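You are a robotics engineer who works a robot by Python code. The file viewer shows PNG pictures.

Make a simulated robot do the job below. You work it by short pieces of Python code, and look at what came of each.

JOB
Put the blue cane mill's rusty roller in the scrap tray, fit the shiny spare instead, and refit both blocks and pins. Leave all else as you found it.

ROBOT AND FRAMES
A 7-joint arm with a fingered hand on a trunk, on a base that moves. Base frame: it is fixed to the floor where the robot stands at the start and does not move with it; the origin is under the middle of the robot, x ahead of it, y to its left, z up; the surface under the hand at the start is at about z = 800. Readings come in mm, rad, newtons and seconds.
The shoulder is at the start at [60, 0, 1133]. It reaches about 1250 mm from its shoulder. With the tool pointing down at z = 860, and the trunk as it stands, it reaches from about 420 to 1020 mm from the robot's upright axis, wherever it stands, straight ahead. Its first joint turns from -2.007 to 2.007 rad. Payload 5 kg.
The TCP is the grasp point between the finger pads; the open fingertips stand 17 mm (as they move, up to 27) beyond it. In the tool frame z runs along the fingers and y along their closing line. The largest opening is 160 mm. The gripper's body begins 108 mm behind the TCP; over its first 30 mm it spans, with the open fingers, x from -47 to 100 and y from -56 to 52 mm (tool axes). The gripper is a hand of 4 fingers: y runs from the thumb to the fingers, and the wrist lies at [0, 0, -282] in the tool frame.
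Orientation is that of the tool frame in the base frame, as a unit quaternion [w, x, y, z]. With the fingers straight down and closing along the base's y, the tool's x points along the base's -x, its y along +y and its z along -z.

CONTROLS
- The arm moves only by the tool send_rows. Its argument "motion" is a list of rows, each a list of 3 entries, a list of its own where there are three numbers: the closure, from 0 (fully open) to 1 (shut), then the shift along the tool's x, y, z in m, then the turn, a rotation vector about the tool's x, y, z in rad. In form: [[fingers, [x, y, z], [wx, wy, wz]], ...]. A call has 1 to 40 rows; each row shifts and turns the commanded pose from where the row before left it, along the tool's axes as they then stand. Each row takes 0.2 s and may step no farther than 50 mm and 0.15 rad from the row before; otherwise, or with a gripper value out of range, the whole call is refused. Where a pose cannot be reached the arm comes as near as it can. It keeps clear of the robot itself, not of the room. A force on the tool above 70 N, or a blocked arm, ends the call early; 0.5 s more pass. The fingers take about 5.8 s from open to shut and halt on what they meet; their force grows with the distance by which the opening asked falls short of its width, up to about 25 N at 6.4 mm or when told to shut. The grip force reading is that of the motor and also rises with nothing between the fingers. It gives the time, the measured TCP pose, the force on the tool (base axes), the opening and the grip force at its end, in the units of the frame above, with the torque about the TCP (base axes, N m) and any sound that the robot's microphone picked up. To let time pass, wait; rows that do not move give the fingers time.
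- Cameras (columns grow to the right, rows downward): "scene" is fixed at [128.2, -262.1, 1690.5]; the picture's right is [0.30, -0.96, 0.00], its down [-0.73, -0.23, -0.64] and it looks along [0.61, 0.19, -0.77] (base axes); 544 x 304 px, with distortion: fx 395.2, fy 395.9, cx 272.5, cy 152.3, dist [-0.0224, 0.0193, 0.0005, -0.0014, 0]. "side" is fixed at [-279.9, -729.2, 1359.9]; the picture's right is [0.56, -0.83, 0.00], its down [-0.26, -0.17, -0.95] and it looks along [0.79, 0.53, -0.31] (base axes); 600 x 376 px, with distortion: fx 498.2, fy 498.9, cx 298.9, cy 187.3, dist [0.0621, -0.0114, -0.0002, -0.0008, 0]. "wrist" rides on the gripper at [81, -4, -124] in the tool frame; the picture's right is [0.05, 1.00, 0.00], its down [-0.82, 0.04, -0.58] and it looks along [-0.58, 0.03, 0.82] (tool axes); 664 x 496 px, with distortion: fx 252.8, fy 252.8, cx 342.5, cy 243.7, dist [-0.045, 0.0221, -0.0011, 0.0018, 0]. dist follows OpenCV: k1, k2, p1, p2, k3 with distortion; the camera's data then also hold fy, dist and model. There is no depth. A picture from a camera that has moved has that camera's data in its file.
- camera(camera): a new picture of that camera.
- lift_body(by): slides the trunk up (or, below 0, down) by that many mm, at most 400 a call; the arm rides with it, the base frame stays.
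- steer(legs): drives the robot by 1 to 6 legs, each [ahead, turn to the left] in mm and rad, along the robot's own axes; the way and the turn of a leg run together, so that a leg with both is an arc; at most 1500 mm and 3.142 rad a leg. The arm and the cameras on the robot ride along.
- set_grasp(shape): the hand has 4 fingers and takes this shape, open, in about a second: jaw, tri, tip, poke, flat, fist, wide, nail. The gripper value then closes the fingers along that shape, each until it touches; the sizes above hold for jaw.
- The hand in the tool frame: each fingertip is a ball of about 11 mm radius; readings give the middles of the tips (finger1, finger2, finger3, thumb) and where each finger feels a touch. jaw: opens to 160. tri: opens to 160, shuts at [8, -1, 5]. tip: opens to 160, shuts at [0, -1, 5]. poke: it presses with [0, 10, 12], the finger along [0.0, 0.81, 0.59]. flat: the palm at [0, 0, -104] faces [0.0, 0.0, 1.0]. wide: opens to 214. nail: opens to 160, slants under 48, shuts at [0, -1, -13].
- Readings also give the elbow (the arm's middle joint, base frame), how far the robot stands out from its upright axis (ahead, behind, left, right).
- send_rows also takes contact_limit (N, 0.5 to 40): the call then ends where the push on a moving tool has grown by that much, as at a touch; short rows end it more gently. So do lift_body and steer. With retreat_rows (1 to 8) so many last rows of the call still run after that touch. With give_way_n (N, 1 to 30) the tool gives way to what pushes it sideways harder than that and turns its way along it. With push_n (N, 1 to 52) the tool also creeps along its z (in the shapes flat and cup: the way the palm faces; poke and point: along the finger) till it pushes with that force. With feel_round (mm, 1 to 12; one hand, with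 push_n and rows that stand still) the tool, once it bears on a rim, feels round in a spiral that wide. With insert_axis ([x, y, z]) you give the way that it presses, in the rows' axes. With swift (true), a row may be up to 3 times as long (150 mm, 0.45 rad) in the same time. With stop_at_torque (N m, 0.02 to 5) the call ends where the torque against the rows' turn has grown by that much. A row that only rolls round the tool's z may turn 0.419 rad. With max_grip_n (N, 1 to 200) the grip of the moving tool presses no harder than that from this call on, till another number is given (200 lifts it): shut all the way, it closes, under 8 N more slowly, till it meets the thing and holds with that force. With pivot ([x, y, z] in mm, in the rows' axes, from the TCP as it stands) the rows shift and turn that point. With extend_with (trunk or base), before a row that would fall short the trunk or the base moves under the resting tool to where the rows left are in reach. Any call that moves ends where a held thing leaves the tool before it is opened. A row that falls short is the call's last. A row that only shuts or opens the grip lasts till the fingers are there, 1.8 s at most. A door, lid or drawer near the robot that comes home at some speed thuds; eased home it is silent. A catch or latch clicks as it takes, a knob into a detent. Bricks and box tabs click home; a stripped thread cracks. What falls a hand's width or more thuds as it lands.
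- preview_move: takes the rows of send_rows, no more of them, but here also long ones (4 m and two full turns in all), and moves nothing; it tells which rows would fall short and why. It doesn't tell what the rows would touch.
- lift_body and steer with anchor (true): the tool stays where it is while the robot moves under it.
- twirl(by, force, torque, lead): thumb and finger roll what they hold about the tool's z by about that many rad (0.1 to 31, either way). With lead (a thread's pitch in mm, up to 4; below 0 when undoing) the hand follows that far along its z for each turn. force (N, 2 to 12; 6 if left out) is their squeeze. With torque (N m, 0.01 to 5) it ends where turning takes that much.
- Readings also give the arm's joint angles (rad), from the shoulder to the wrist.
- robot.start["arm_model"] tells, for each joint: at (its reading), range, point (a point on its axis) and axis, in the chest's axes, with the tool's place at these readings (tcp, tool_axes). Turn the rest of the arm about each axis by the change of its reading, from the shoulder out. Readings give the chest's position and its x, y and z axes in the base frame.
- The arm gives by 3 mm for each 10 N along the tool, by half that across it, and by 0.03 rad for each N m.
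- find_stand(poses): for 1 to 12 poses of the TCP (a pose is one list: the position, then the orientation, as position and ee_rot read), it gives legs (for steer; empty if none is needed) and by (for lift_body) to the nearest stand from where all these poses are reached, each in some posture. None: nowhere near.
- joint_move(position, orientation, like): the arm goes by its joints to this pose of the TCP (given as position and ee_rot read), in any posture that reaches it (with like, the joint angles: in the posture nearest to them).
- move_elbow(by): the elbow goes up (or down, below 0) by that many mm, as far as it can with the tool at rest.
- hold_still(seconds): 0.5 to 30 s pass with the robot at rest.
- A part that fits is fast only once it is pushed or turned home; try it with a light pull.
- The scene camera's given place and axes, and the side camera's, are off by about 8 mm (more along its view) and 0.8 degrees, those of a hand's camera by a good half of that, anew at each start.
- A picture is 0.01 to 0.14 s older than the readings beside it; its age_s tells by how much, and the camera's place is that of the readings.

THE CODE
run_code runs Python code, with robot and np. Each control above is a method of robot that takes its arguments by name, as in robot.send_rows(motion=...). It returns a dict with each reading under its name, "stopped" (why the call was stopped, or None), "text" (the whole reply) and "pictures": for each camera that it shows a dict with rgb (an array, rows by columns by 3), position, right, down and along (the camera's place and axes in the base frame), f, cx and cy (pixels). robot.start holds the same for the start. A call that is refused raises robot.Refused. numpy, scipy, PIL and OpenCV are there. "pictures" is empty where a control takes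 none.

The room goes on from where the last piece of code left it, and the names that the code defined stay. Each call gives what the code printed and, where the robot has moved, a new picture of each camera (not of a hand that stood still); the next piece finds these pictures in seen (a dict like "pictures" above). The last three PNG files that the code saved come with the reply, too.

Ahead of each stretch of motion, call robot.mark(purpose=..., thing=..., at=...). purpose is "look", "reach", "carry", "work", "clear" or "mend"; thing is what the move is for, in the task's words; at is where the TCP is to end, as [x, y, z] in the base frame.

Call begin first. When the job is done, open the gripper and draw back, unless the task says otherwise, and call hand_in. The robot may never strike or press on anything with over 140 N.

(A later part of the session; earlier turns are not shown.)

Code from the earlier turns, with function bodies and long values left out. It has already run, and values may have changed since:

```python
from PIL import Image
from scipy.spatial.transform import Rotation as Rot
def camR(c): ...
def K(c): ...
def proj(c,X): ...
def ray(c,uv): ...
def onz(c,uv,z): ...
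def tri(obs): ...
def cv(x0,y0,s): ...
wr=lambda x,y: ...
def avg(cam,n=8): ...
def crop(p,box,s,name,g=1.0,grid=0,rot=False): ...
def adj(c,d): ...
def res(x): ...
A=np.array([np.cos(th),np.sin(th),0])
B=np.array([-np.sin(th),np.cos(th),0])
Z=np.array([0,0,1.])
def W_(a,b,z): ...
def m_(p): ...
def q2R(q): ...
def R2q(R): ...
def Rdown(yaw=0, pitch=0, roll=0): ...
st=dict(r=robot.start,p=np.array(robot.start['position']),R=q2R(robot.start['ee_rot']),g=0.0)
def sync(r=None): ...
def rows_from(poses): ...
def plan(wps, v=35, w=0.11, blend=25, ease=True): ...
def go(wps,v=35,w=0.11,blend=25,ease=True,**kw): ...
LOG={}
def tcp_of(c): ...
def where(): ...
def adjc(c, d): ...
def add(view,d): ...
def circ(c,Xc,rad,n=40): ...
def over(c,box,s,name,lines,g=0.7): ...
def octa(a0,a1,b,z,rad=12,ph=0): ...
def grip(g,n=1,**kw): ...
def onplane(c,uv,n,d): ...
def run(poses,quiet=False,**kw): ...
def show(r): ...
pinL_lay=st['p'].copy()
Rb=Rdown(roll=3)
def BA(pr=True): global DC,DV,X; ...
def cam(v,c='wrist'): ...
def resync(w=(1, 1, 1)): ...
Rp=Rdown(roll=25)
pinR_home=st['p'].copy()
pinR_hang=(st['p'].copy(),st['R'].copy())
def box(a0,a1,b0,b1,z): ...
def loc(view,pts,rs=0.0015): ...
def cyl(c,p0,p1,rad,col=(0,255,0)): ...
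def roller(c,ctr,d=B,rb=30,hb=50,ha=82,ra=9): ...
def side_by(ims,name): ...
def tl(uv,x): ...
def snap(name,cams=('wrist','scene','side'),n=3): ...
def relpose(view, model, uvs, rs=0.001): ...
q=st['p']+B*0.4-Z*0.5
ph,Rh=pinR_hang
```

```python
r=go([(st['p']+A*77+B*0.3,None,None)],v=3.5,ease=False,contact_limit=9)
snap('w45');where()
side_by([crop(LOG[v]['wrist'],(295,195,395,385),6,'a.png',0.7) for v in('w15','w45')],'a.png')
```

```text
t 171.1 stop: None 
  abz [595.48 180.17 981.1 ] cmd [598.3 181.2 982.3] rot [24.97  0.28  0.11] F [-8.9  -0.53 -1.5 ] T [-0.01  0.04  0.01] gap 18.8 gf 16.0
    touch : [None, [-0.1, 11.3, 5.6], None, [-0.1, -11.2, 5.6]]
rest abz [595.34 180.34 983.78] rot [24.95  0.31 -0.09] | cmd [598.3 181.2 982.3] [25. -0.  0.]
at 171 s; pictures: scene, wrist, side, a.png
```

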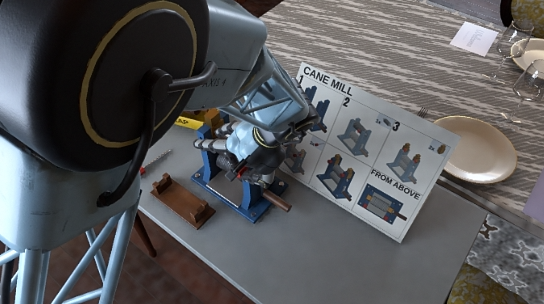

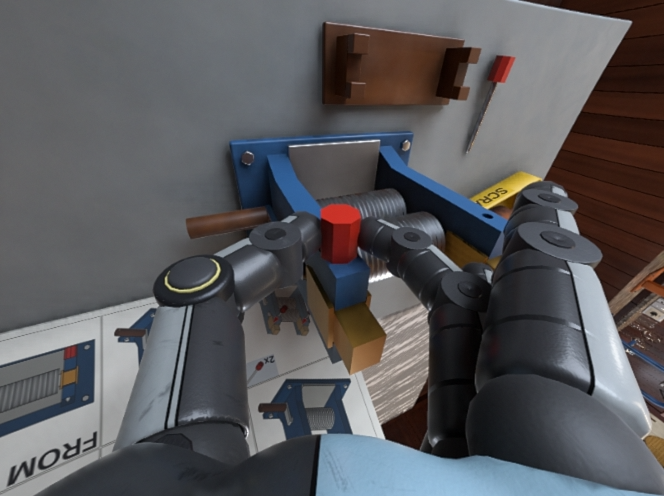

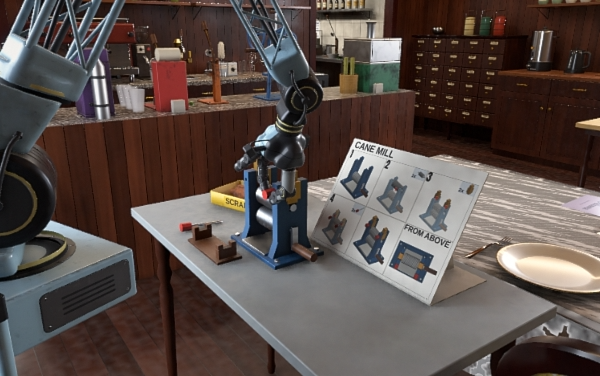

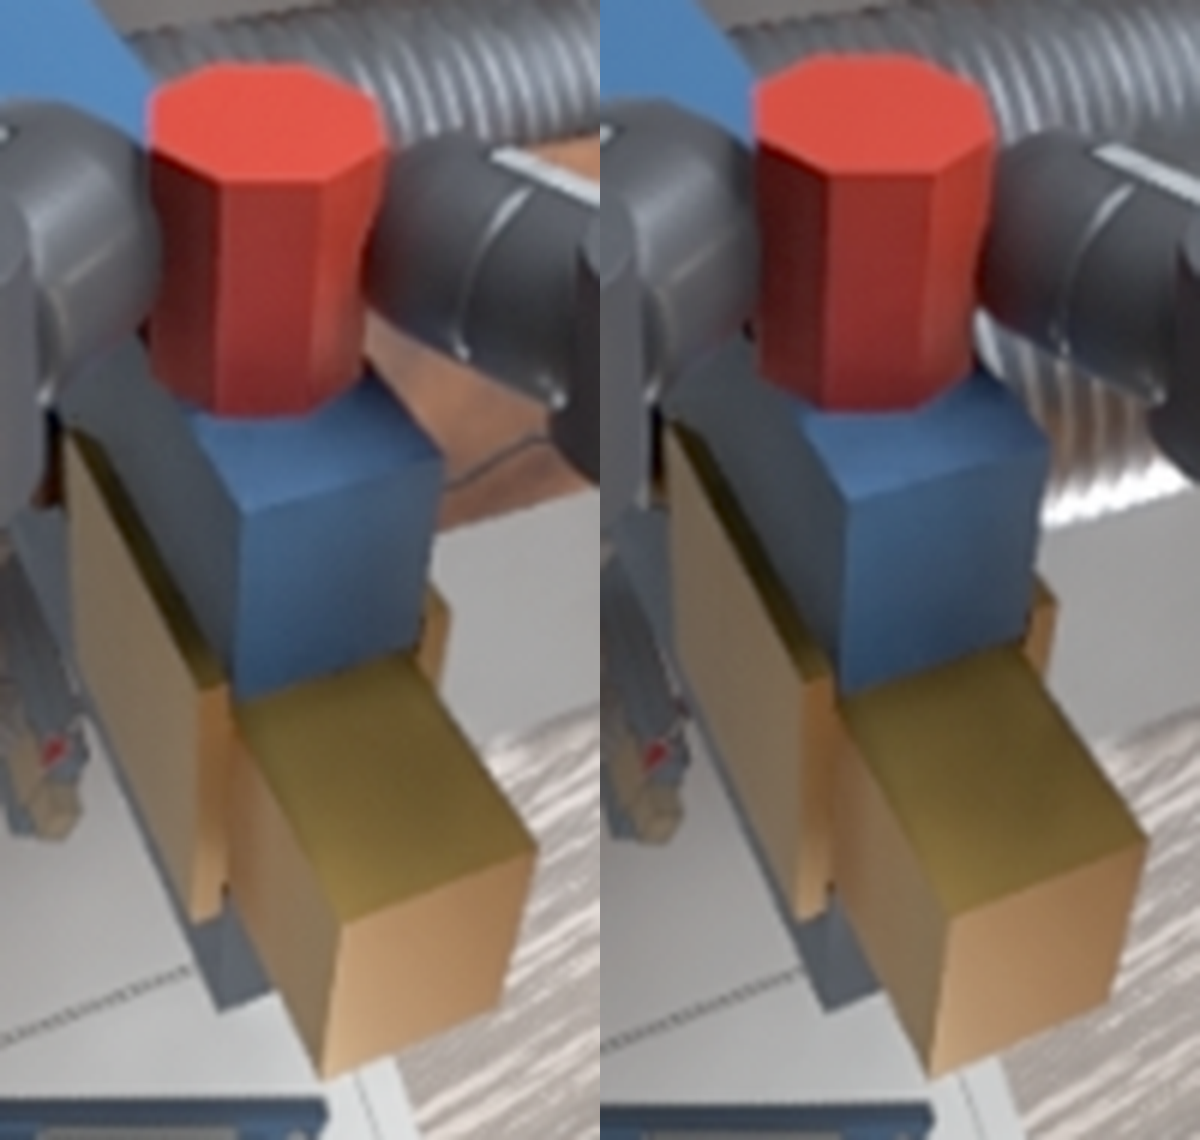

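```python
q=st['p']-A*2.2
robot.mark(purpose='clear',thing='right pin',at=list(q-Rp[:,2]*50))
r=run([(q,Rp,1.0),(q,Rp,0.86),(q,Rp,0.82),(q,Rp,0.77)])
snap('w46',('wrist',))
robot.mark(purpose='reach',thing='left pin',at=list(pinL_lay))
Rg=Rdown(yaw=-1,pitch=4.4,roll=2)
r=go([(q-Rp[:,2]*50-A*25,Rp,0.74),(W_(510,230,1035),Rdown(roll=16),0.74),(W_(500,490,960),Rg,0.74),(W_(501,490.5,852),Rg,0.74)],v=32,w=0.1,blend=50)
snap('w47');where()
side_by([crop(LOG[v]['wrist'],(295,165,385,355),6,'a.png',0.7) for v in('w8','w47')],'a.png')
side_by([crop(LOG[v]['side'],(255,160,320,220),9,'b.png',0.7) for v in('w9','w47')],'b.png')
```

```text
t 173.3 stop: None 
  abz [593.98 179.06 983.7 ] cmd [596.1 181.2 982.3] rot [24.99  0.17  0.11] F [ 0.2  -0.24  0.2 ] T [ 0.02 -0.02  0.02] gap 37.4 gf 0.0
    mean force : [-0.37 -0.04 -0.17]
t 177.7 stop: None 
  abz [499.36 489.46 853.8 ] cmd [501.  490.5 852. ] rot [ 1.86  4.42 -0.92] F [ 0.47 -0.68 -0.7 ] T [ 0.02 -0.   -0.01] gap 41.6 gf 0.0
rest abz [496.8  488.69 853.13] rot [ 1.78  4.6  -0.92] | cmd [501.  490.5 852. ] [ 1.96  4.42 -0.92]
at 178 s; pictures: scene, wrist, side, a.png, b.png
```

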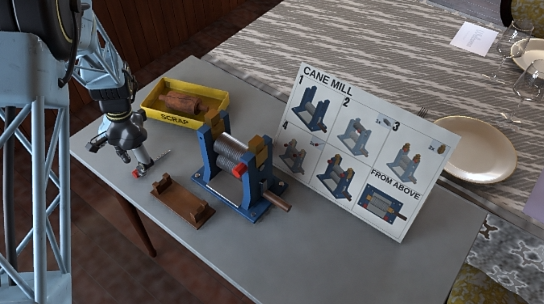

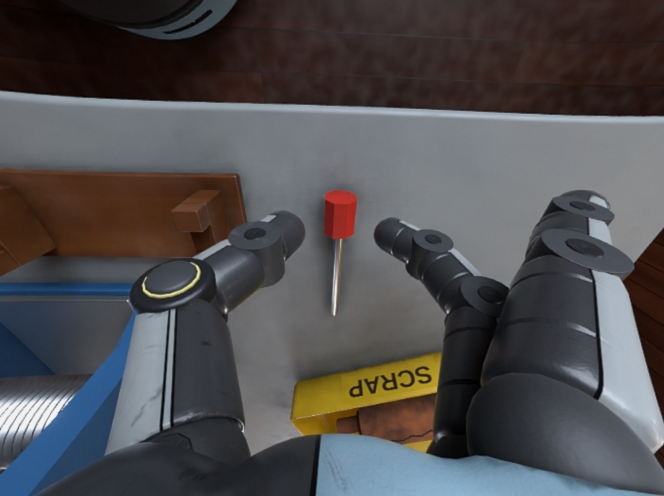

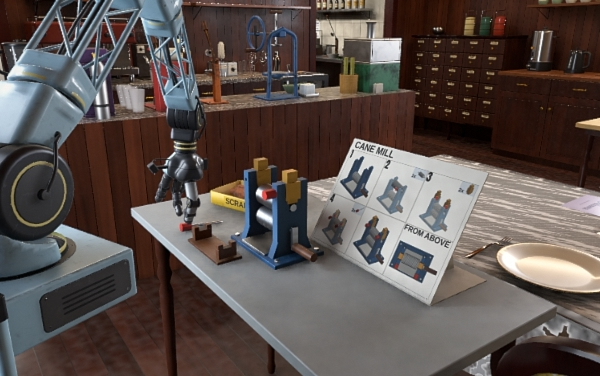

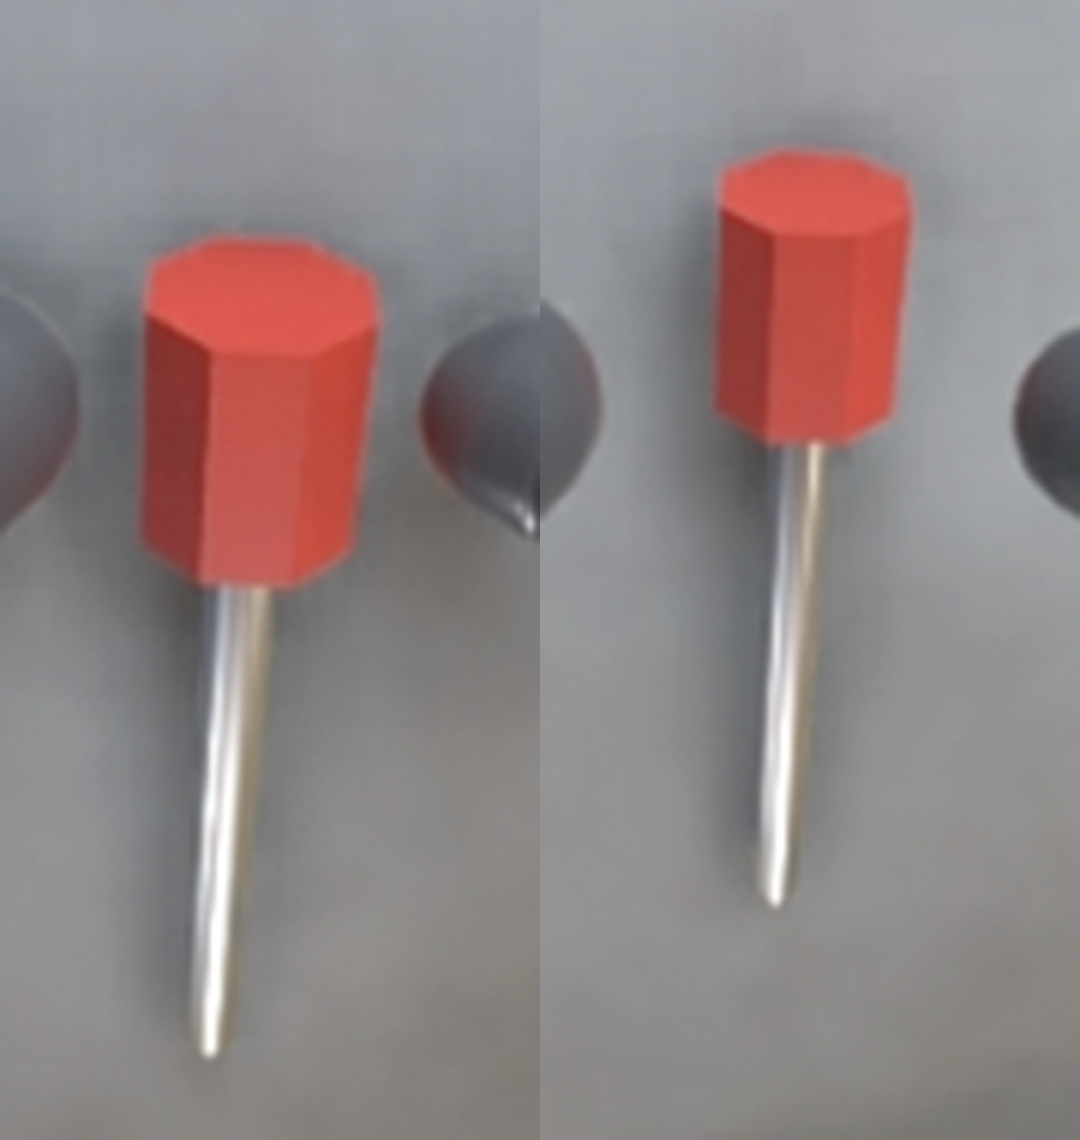

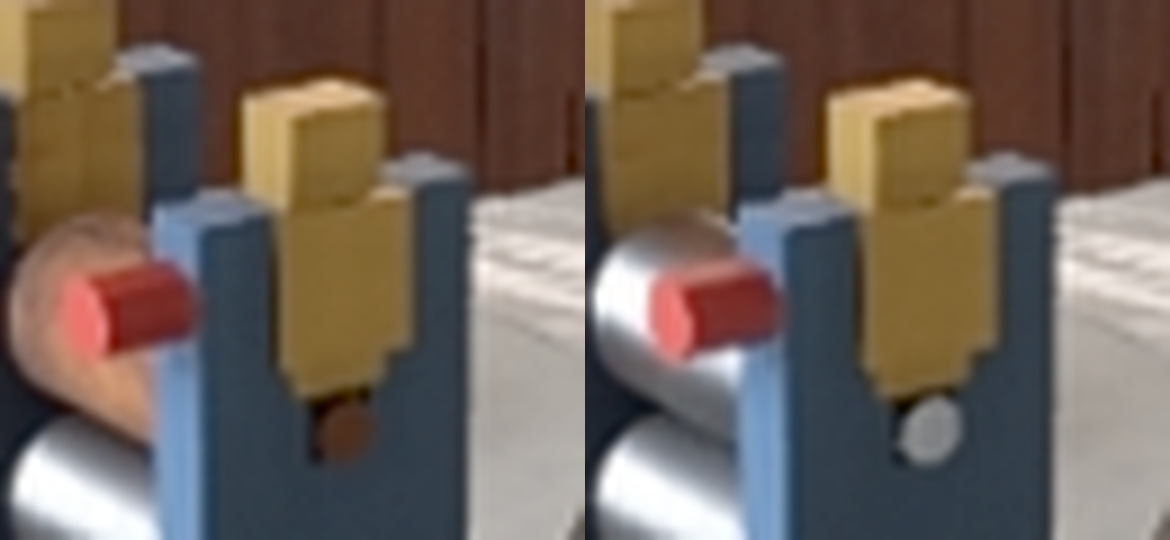

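```python
PINM=np.array([[-14,-4.6,11.1],[-14,4.6,11.1],[14,-4.6,11.1],[14,4.6,11.1],[-14,-11.1,4.6],[-14,11.1,4.6],[14,-11.1,4.6],[14,11.1,4.6],[-14,-4.6,-11.1],[-14,4.6,-11.1],[110,0,1.5]])
b_=cv(295,165,6)
xa=relpose('w8',PINM,[b_(*u) for u in[(211,353),(313,356),(201,585),(294,588),(144,312),(378,324),(141,541),(353,549),(217,238),(309,242),(209,1058)]],.5)
xb=relpose('w47',PINM,[b_(u[0]-540,u[1]) for u in[(775,233),(858,237),(768,442),(845,445),(719,205),(913,214),(716,411),(894,418),(780,152),(855,155),(774,908)]],.5)
b_=cv(280,195,6)
xc=relpose('w6',PINM,[b_(*u) for u in[(309,176),(413,175),(304,408),(397,406),(234,141),(470,135),(237,370),(447,362),(290,57),(381,56),(315,878)]],2)
```

```text
w8 rel [ 1.47 -1.18 -6.27] [ 0.49  3.7  -1.14] rms 0.3354626077196208
w47 rel [  3.24   1.56 -39.  ] [ 1.45  3.46 -1.28] rms 0.22667949573586235
w6 rel [ 1.01  0.46 -5.07] [15.17  0.35  0.24] rms 0.3601604349891883
at 178 s; pictures: none, as the robot has not moved
```

```python
Rg=Rdown(yaw=-1.2,pitch=4.1,roll=2)
r=go([(st['p']+W_(1.8,2.0,-31.8),Rg,0.81)],v=10)
r=grip(1.0,3,max_grip_n=16)
snap('w48',('wrist',))
robot.mark(purpose='carry',thing='left pin',at=list(W_(487,319,985)))
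Ri=Rdown(roll=22.5)
r=go([(st['p']+Z*60-A*5,Rg,None),(W_(484,440,985),Rdown(roll=12),None),(W_(484,318.3,985),Ri,None)],v=24,w=0.09,blend=50)
snap('w49');where()
side_by([crop(LOG[v]['wrist'],(295,195,385,390),6,'a.png',0.7) for v in('w6','w49')],'a.png')
def stack(ims,name):
    Wd=Image.new('RGB',(max(i.width for i in ims),sum(i.height for i in ims)));y=0
    for i in ims: Wd.paste(i,(0,y));y+=i.height
    Wd.save(name)
stack([crop(LOG[v]['side'],(185,162,265,200),13,'b.png',0.7) for v in('w6','w49')],'b.png')
side_by([crop(LOG[v]['scene'],(175,120,215,160),14,'c.png',0.7) for v in('w6','w49')],'c.png')
```

```text
t 179.3 stop: None 
  abz [500.87 491.11 820.4 ] cmd [502.8 492.5 820.2] rot [ 1.86  4.42 -0.92] F [-0.73 -0.06  0.1 ] T [-0.03 -0.03  0.01] gap 29.3 gf 0.0
t 181.1 stop: None 
  abz [500.81 490.99 820.3 ] cmd [502.8 492.5 820.2] rot [ 1.86  4.42 -0.92] F [-0.35  0.08 -0.2 ] T [0.02 0.01 0.  ] gap 18.4 gf 16.0
    mean force : [-0.03 -0.42  0.05]
    touch : [None, [0.1, 11.7, 6.0], None, [0.2, -11.9, 4.4]]
[[29.9, 102.4, 1.1], [-0.6, 17.9, 5.3], [-29.9, 103.0, 1.9], [-0.6, -21.2, 3.9]]
t 185.3 stop: None 
  abz [483.5  317.03 986.5 ] cmd [484.  318.3 985. ] rot [22.37  0.16  0.1 ] F [ 0.09  0.04 -0.5 ] T [ 0.    0.02 -0.03] gap 18.4 gf 15.9
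    touch : [None, [-0.3, 11.3, 6.3], None, [-0.4, -11.5, 4.2]]
rest abz [484.23 316.32 986.16] rot [22.36  0.35  0.09] | cmd [484.  318.3 985. ] [22.5  0.   0. ]
at 185 s; pictures: scene, wrist, side, a.png, b.png, c.png
```

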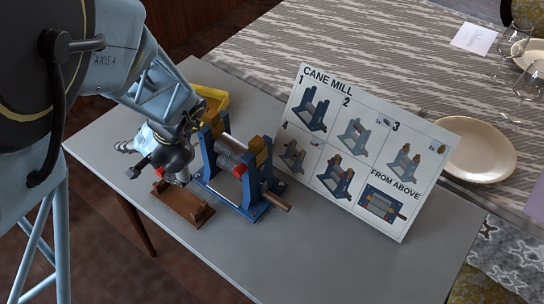

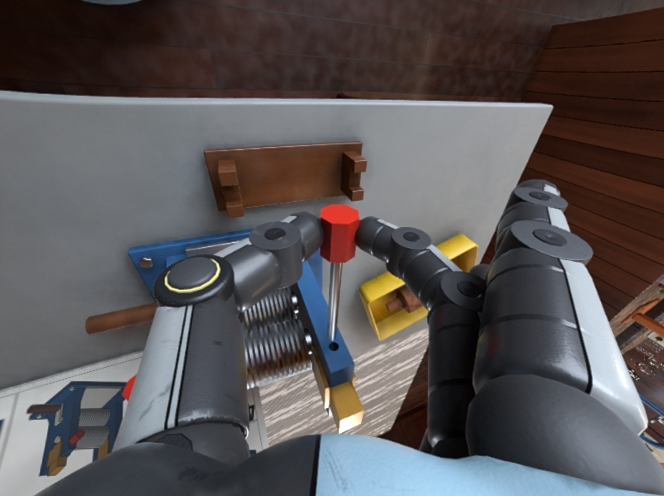

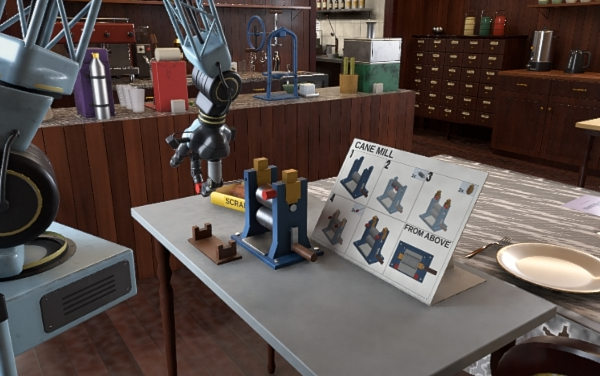

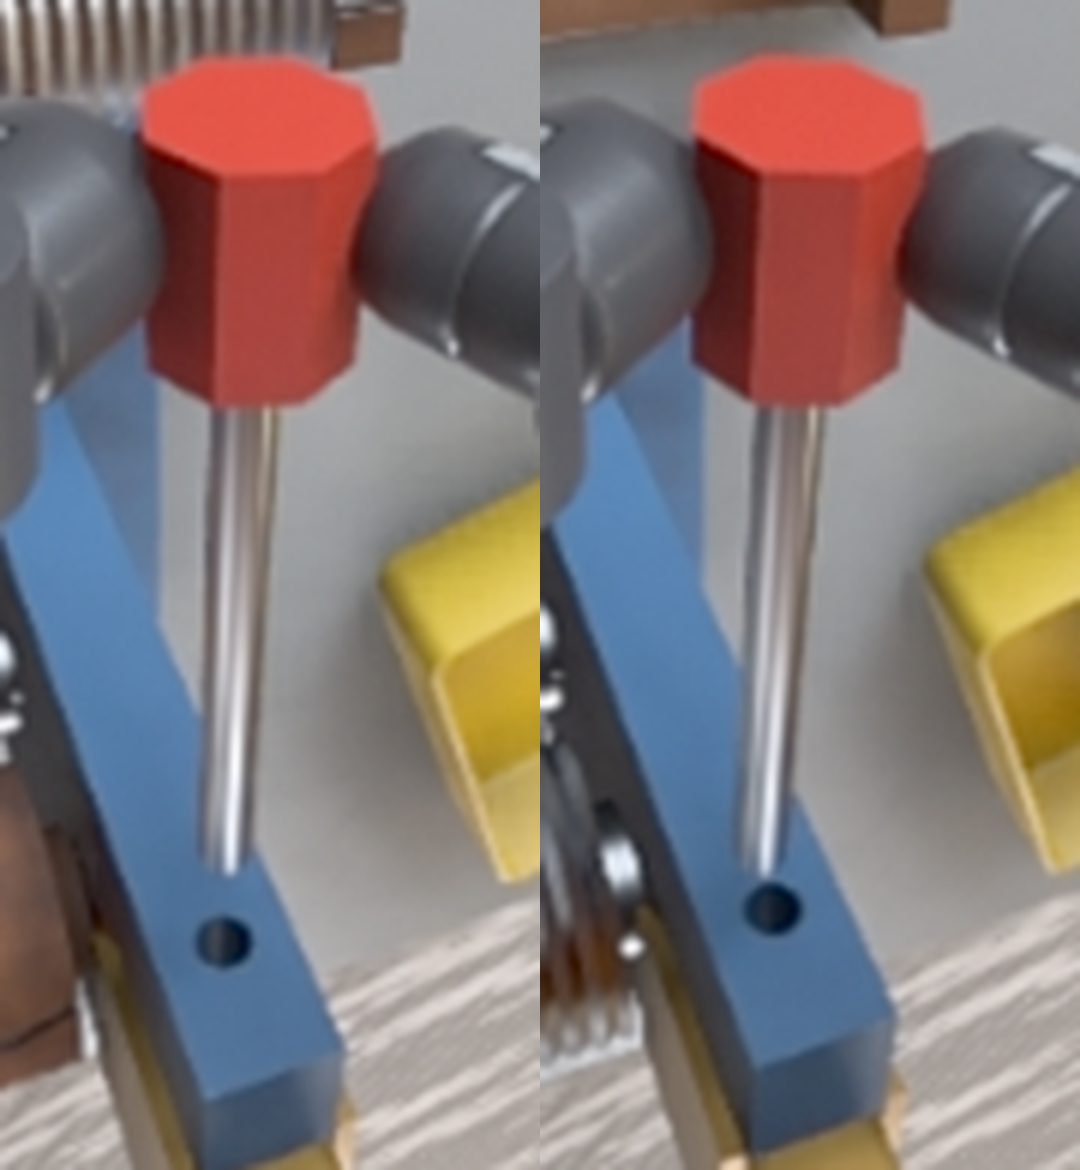

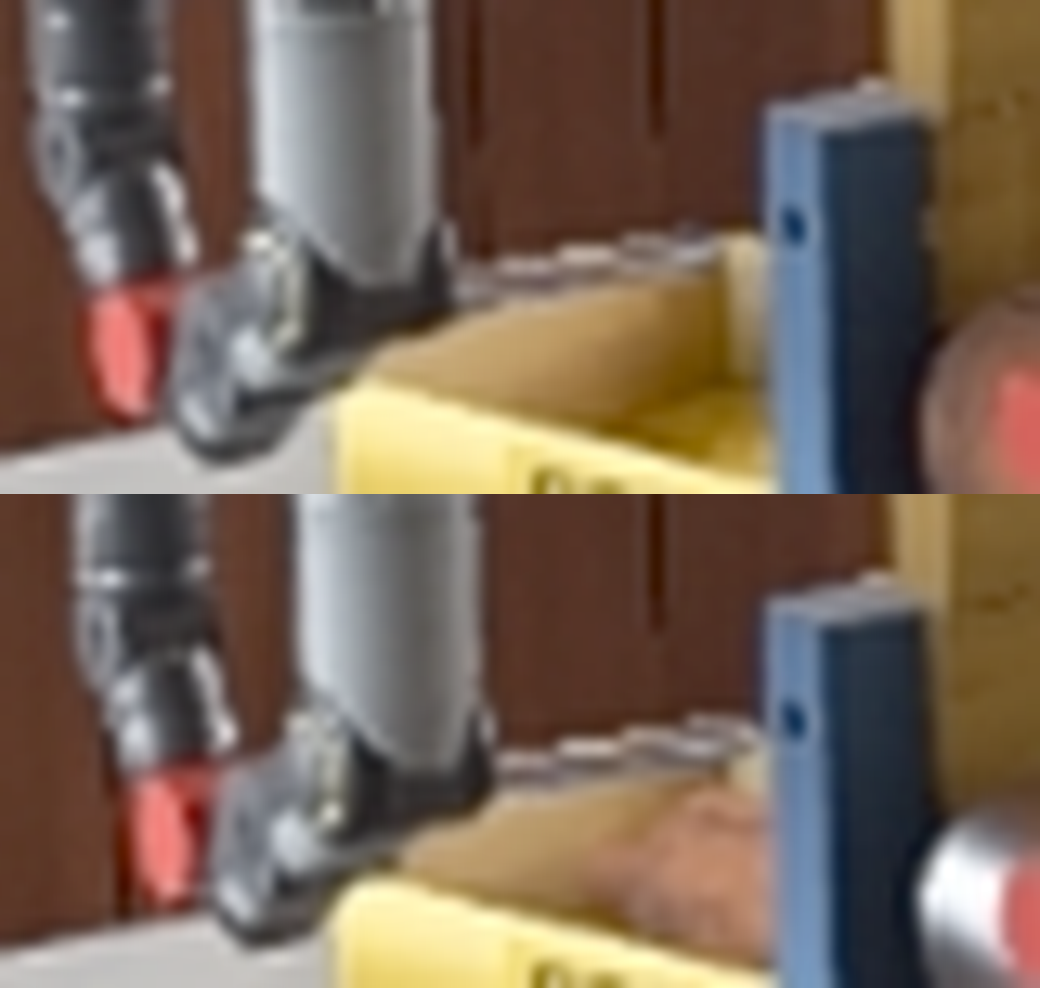

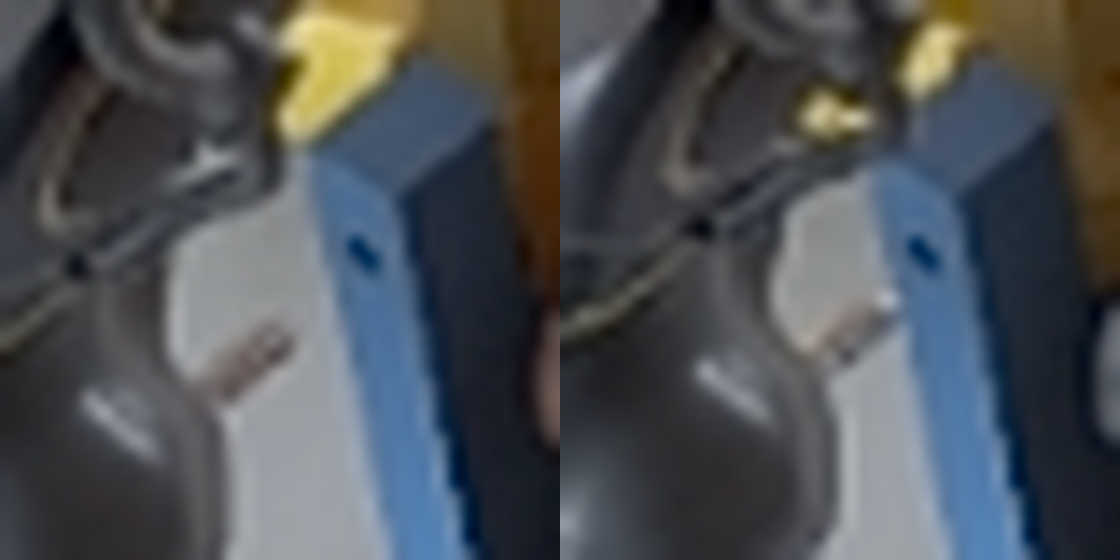

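```python
Ri2=Ri@Rot.from_rotvec([0,0,-np.radians(0.73)]).as_matrix()
print(Ri.T@(Ri2@np.array([-110,0,0.])))
q=st['p']+Ri[:,1]*0.4-Z*0.3
robot.mark(purpose='work',thing='left pin',at=list(q+A*110))
r=go([(q+A*5,Ri2,None),(q+A*102,Ri2,None)],v=3.5,blend=2,ease=False,contact_limit=5)
snap('w50');where()
side_by([crop(LOG[v]['wrist'],(295,195,395,385),6,'a.png',0.7) for v in('w4','w50')],'a.png')
```

```text
[-109.99    1.4     0.  ]
t 191.7 stop: None 
  abz [585.71 319.2  986.3 ] cmd [586.   318.67 984.85] rot [22.56 -0.16  0.78] F [-0.04  0.09 -0.5 ] T [-0.03  0.01 -0.02] gap 18.4 gf 16.0
    touch : [None, [0.6, 10.9, 6.2], None, [0.9, -11.5, 4.2]]
rest abz [585.19 319.28 986.39] rot [22.63  0.01  0.51] | cmd [586.   318.67 984.85] [22.5  -0.14  0.72]
at 192 s; pictures: scene, wrist, side, a.png
```

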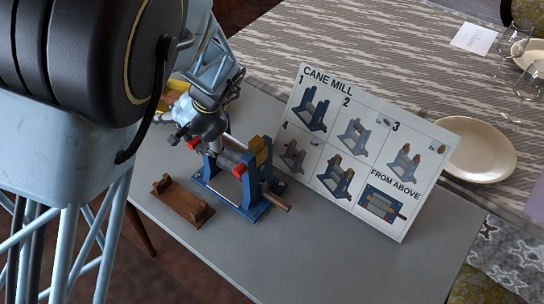

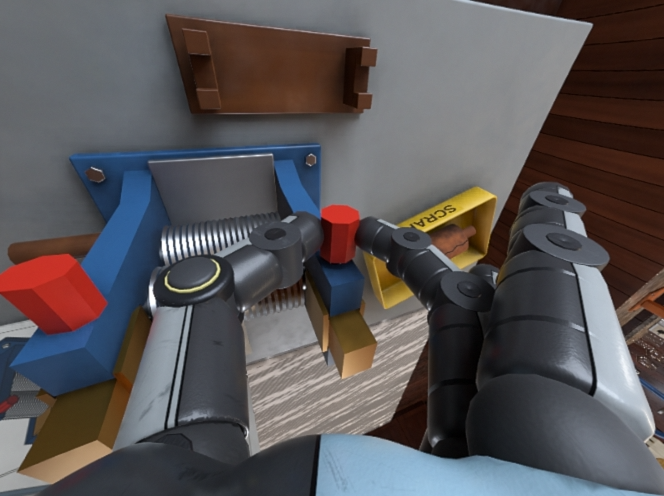

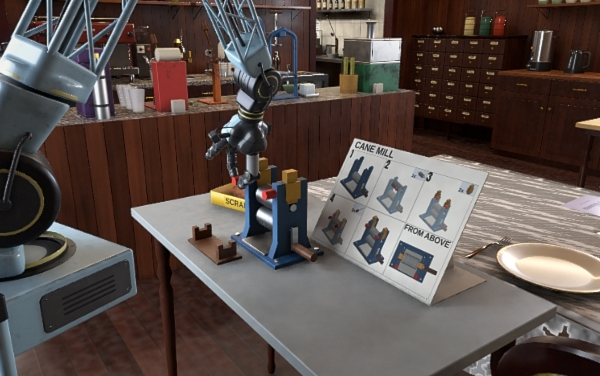

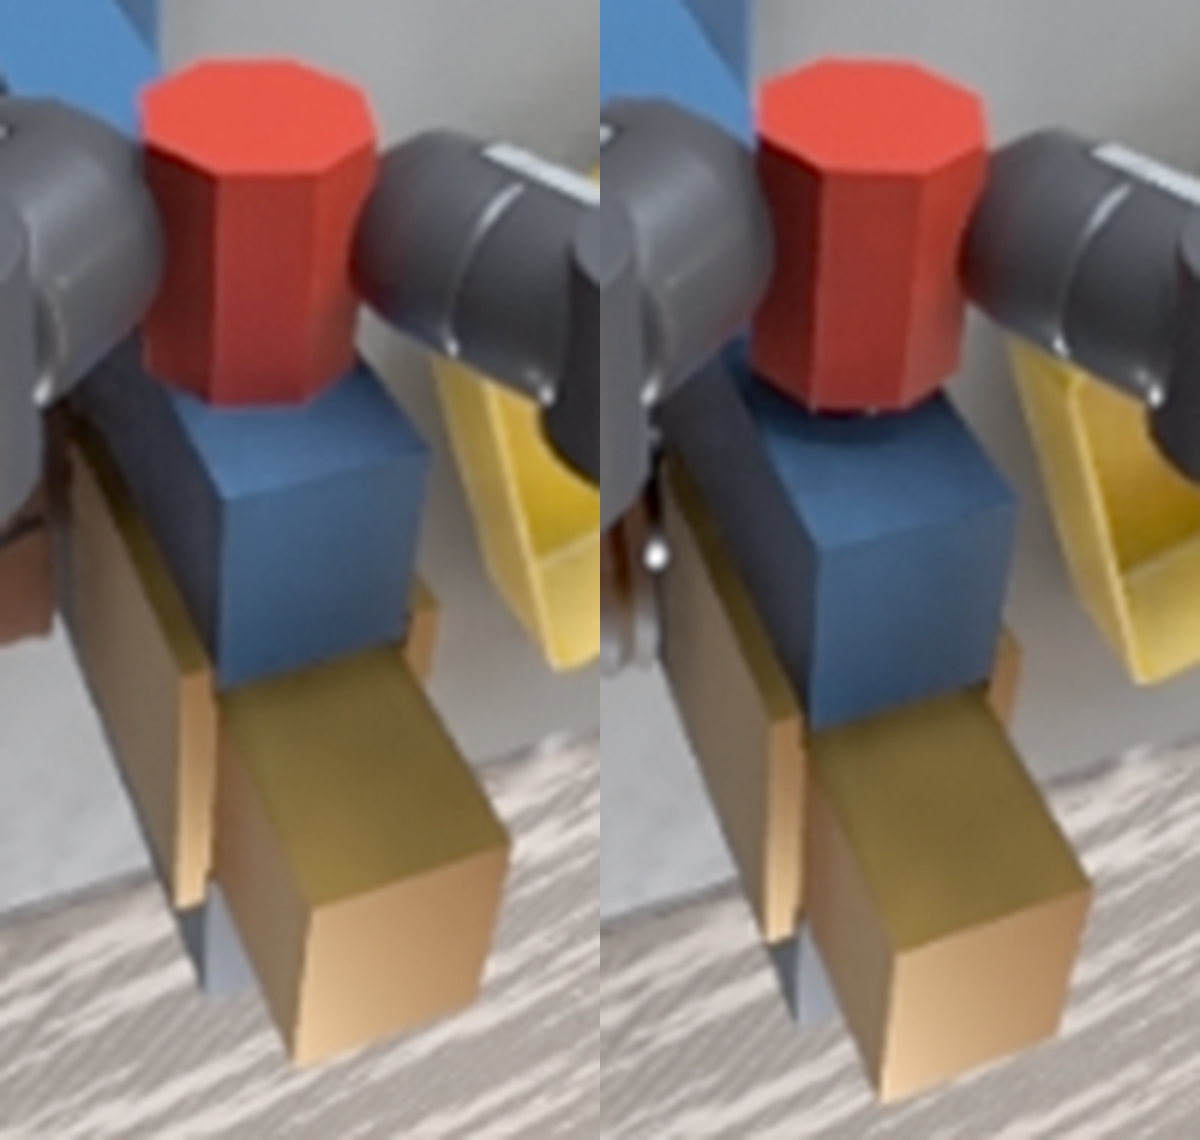

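```python
r=go([(st['p']+A*11-B*0.4-Z*0.3,None,None)],v=2.2,ease=False,contact_limit=9)
snap('w51');where()
side_by([crop(LOG[v]['wrist'],(295,195,395,385),6,'a.png',0.7) for v in('w4','w51')],'a.png')
```

```text
t 193.1 stop: None 
  abz [592.03 318.09 984.9 ] cmd [597.   318.27 984.55] rot [22.5   0.07  0.8 ] F [-6.67 -1.6   0.5 ] T [ 0.03  0.06 -0.05] gap 18.4 gf 16.3
    touch : [None, [0.3, 11.3, 5.6], None, [-0.5, -11.1, 3.5]]
rest abz [593.1  319.65 985.45] rot [22.68  0.18  0.68] | cmd [597.   318.27 984.55] [22.5  -0.14  0.72]
at 193 s; pictures: scene, wrist, side, a.png
```

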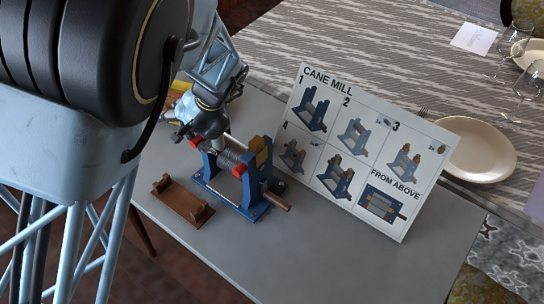

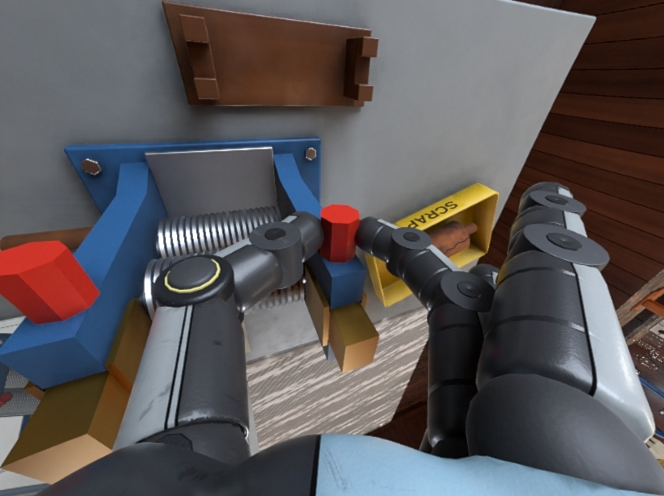

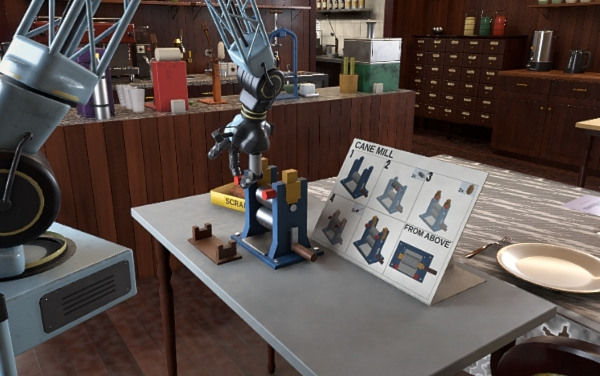

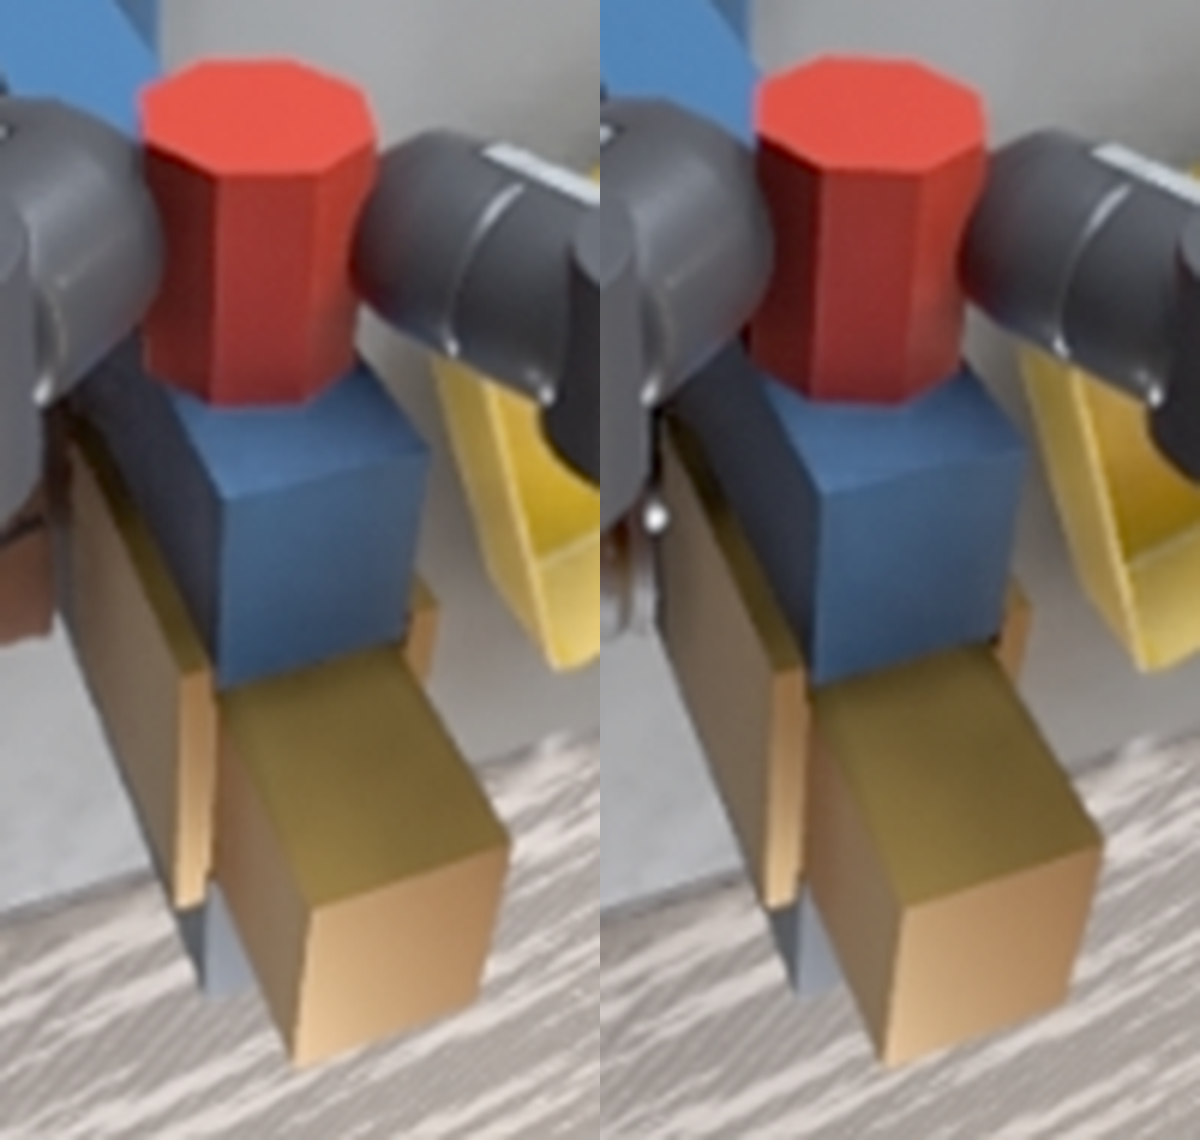

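```python
q=st['p']-A*2.0
robot.mark(purpose='clear',thing='left pin',at=list(W_(555,270,1140)))
r=run([(q,Ri2,1.0),(q,Ri2,0.86),(q,Ri2,0.82),(q,Ri2,0.76)])
r=go([(q-Ri2[:,2]*60-A*20,Ri2,0.6),(W_(555,270,1140),Rdown(),0.0)],v=14,w=0.08,blend=30)
snap('w52',n=6);where()
side_by([crop(LOG[v]['side'],(200,145,325,280),4.8,'a.png',0.7) for v in('start','w52')],'a.png')
side_by([crop(LOG[v]['scene'],(135,70,300,235),3.6,'b.png',0.8) for v in('start','w52')],'b.png')
crop(LOG['w52']['wrist'],(200,70,500,310),3.6,'c.png',0.8)
```

```text
t 195.4 stop: None 
  abz [594.83 317.77 985.7 ] cmd [595.   318.27 984.55] rot [22.68 -0.14  0.89] F [-0.17 -0.39  0.2 ] T [-0.02  0.02  0.  ] gap 38.8 gf 0.1
    mean force : [-0.07  0.04 -0.06]
t 198.9 stop: None 
  abz [ 555.59  270.15 1139.7 ] cmd [ 555.  270. 1140.] rot [0.07 0.25 0.13] F [-0.04  0.95 -1.2 ] T [0.01 0.01 0.01] gap 99.8 gf 0.1
rest abz [ 555.33  270.95 1141.02] rot [ 0.09  0.2  -0.07] | cmd [ 555.  270. 1140.] [ 0. -0. -0.]
at 200 s; pictures: scene, wrist, side, a.png, b.png, c.png
```

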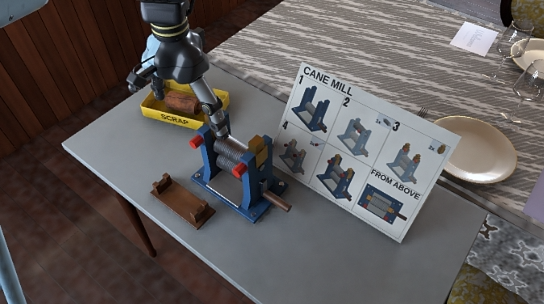

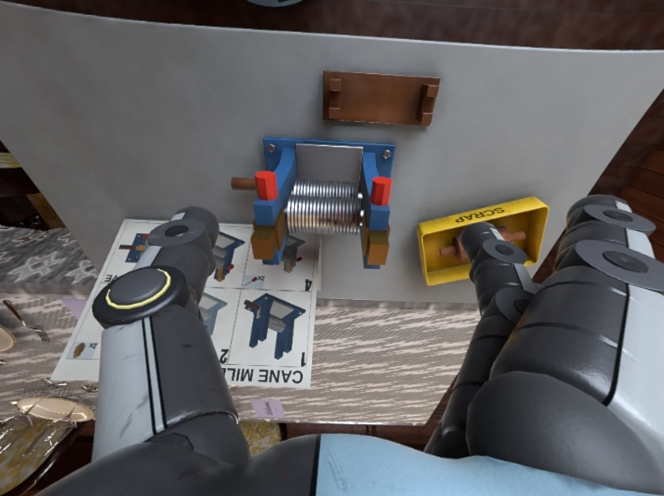

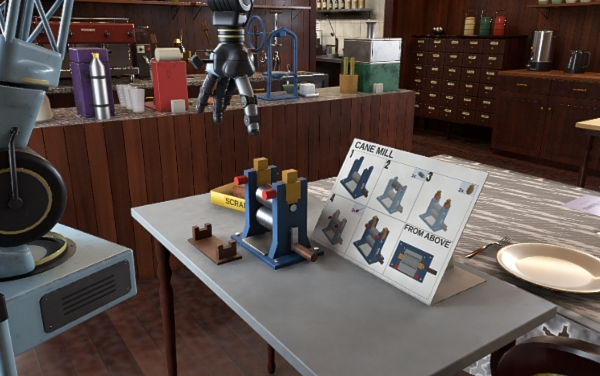

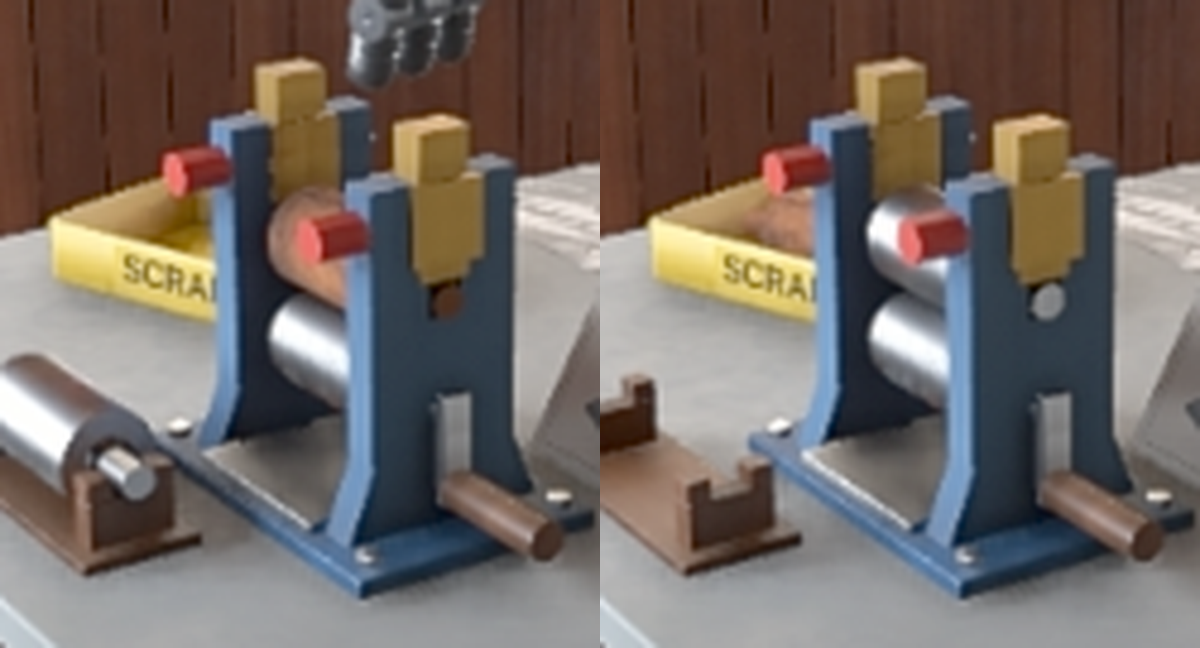

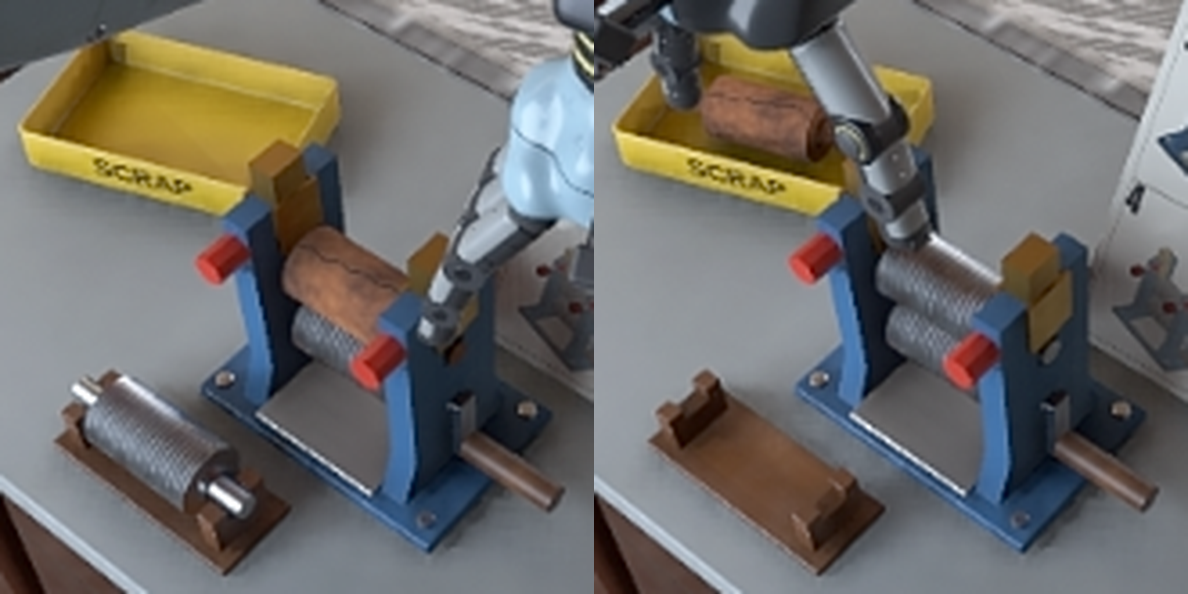

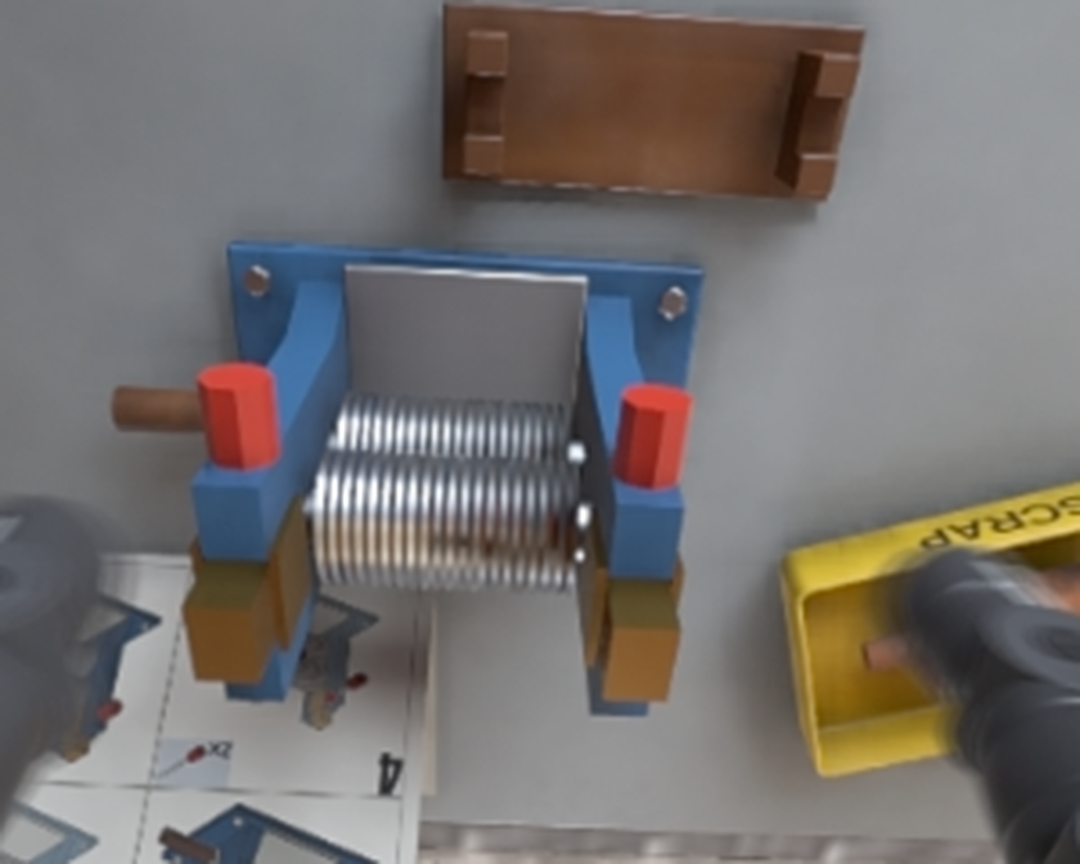

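Request:
hand_in()

```text
Handed in.
```

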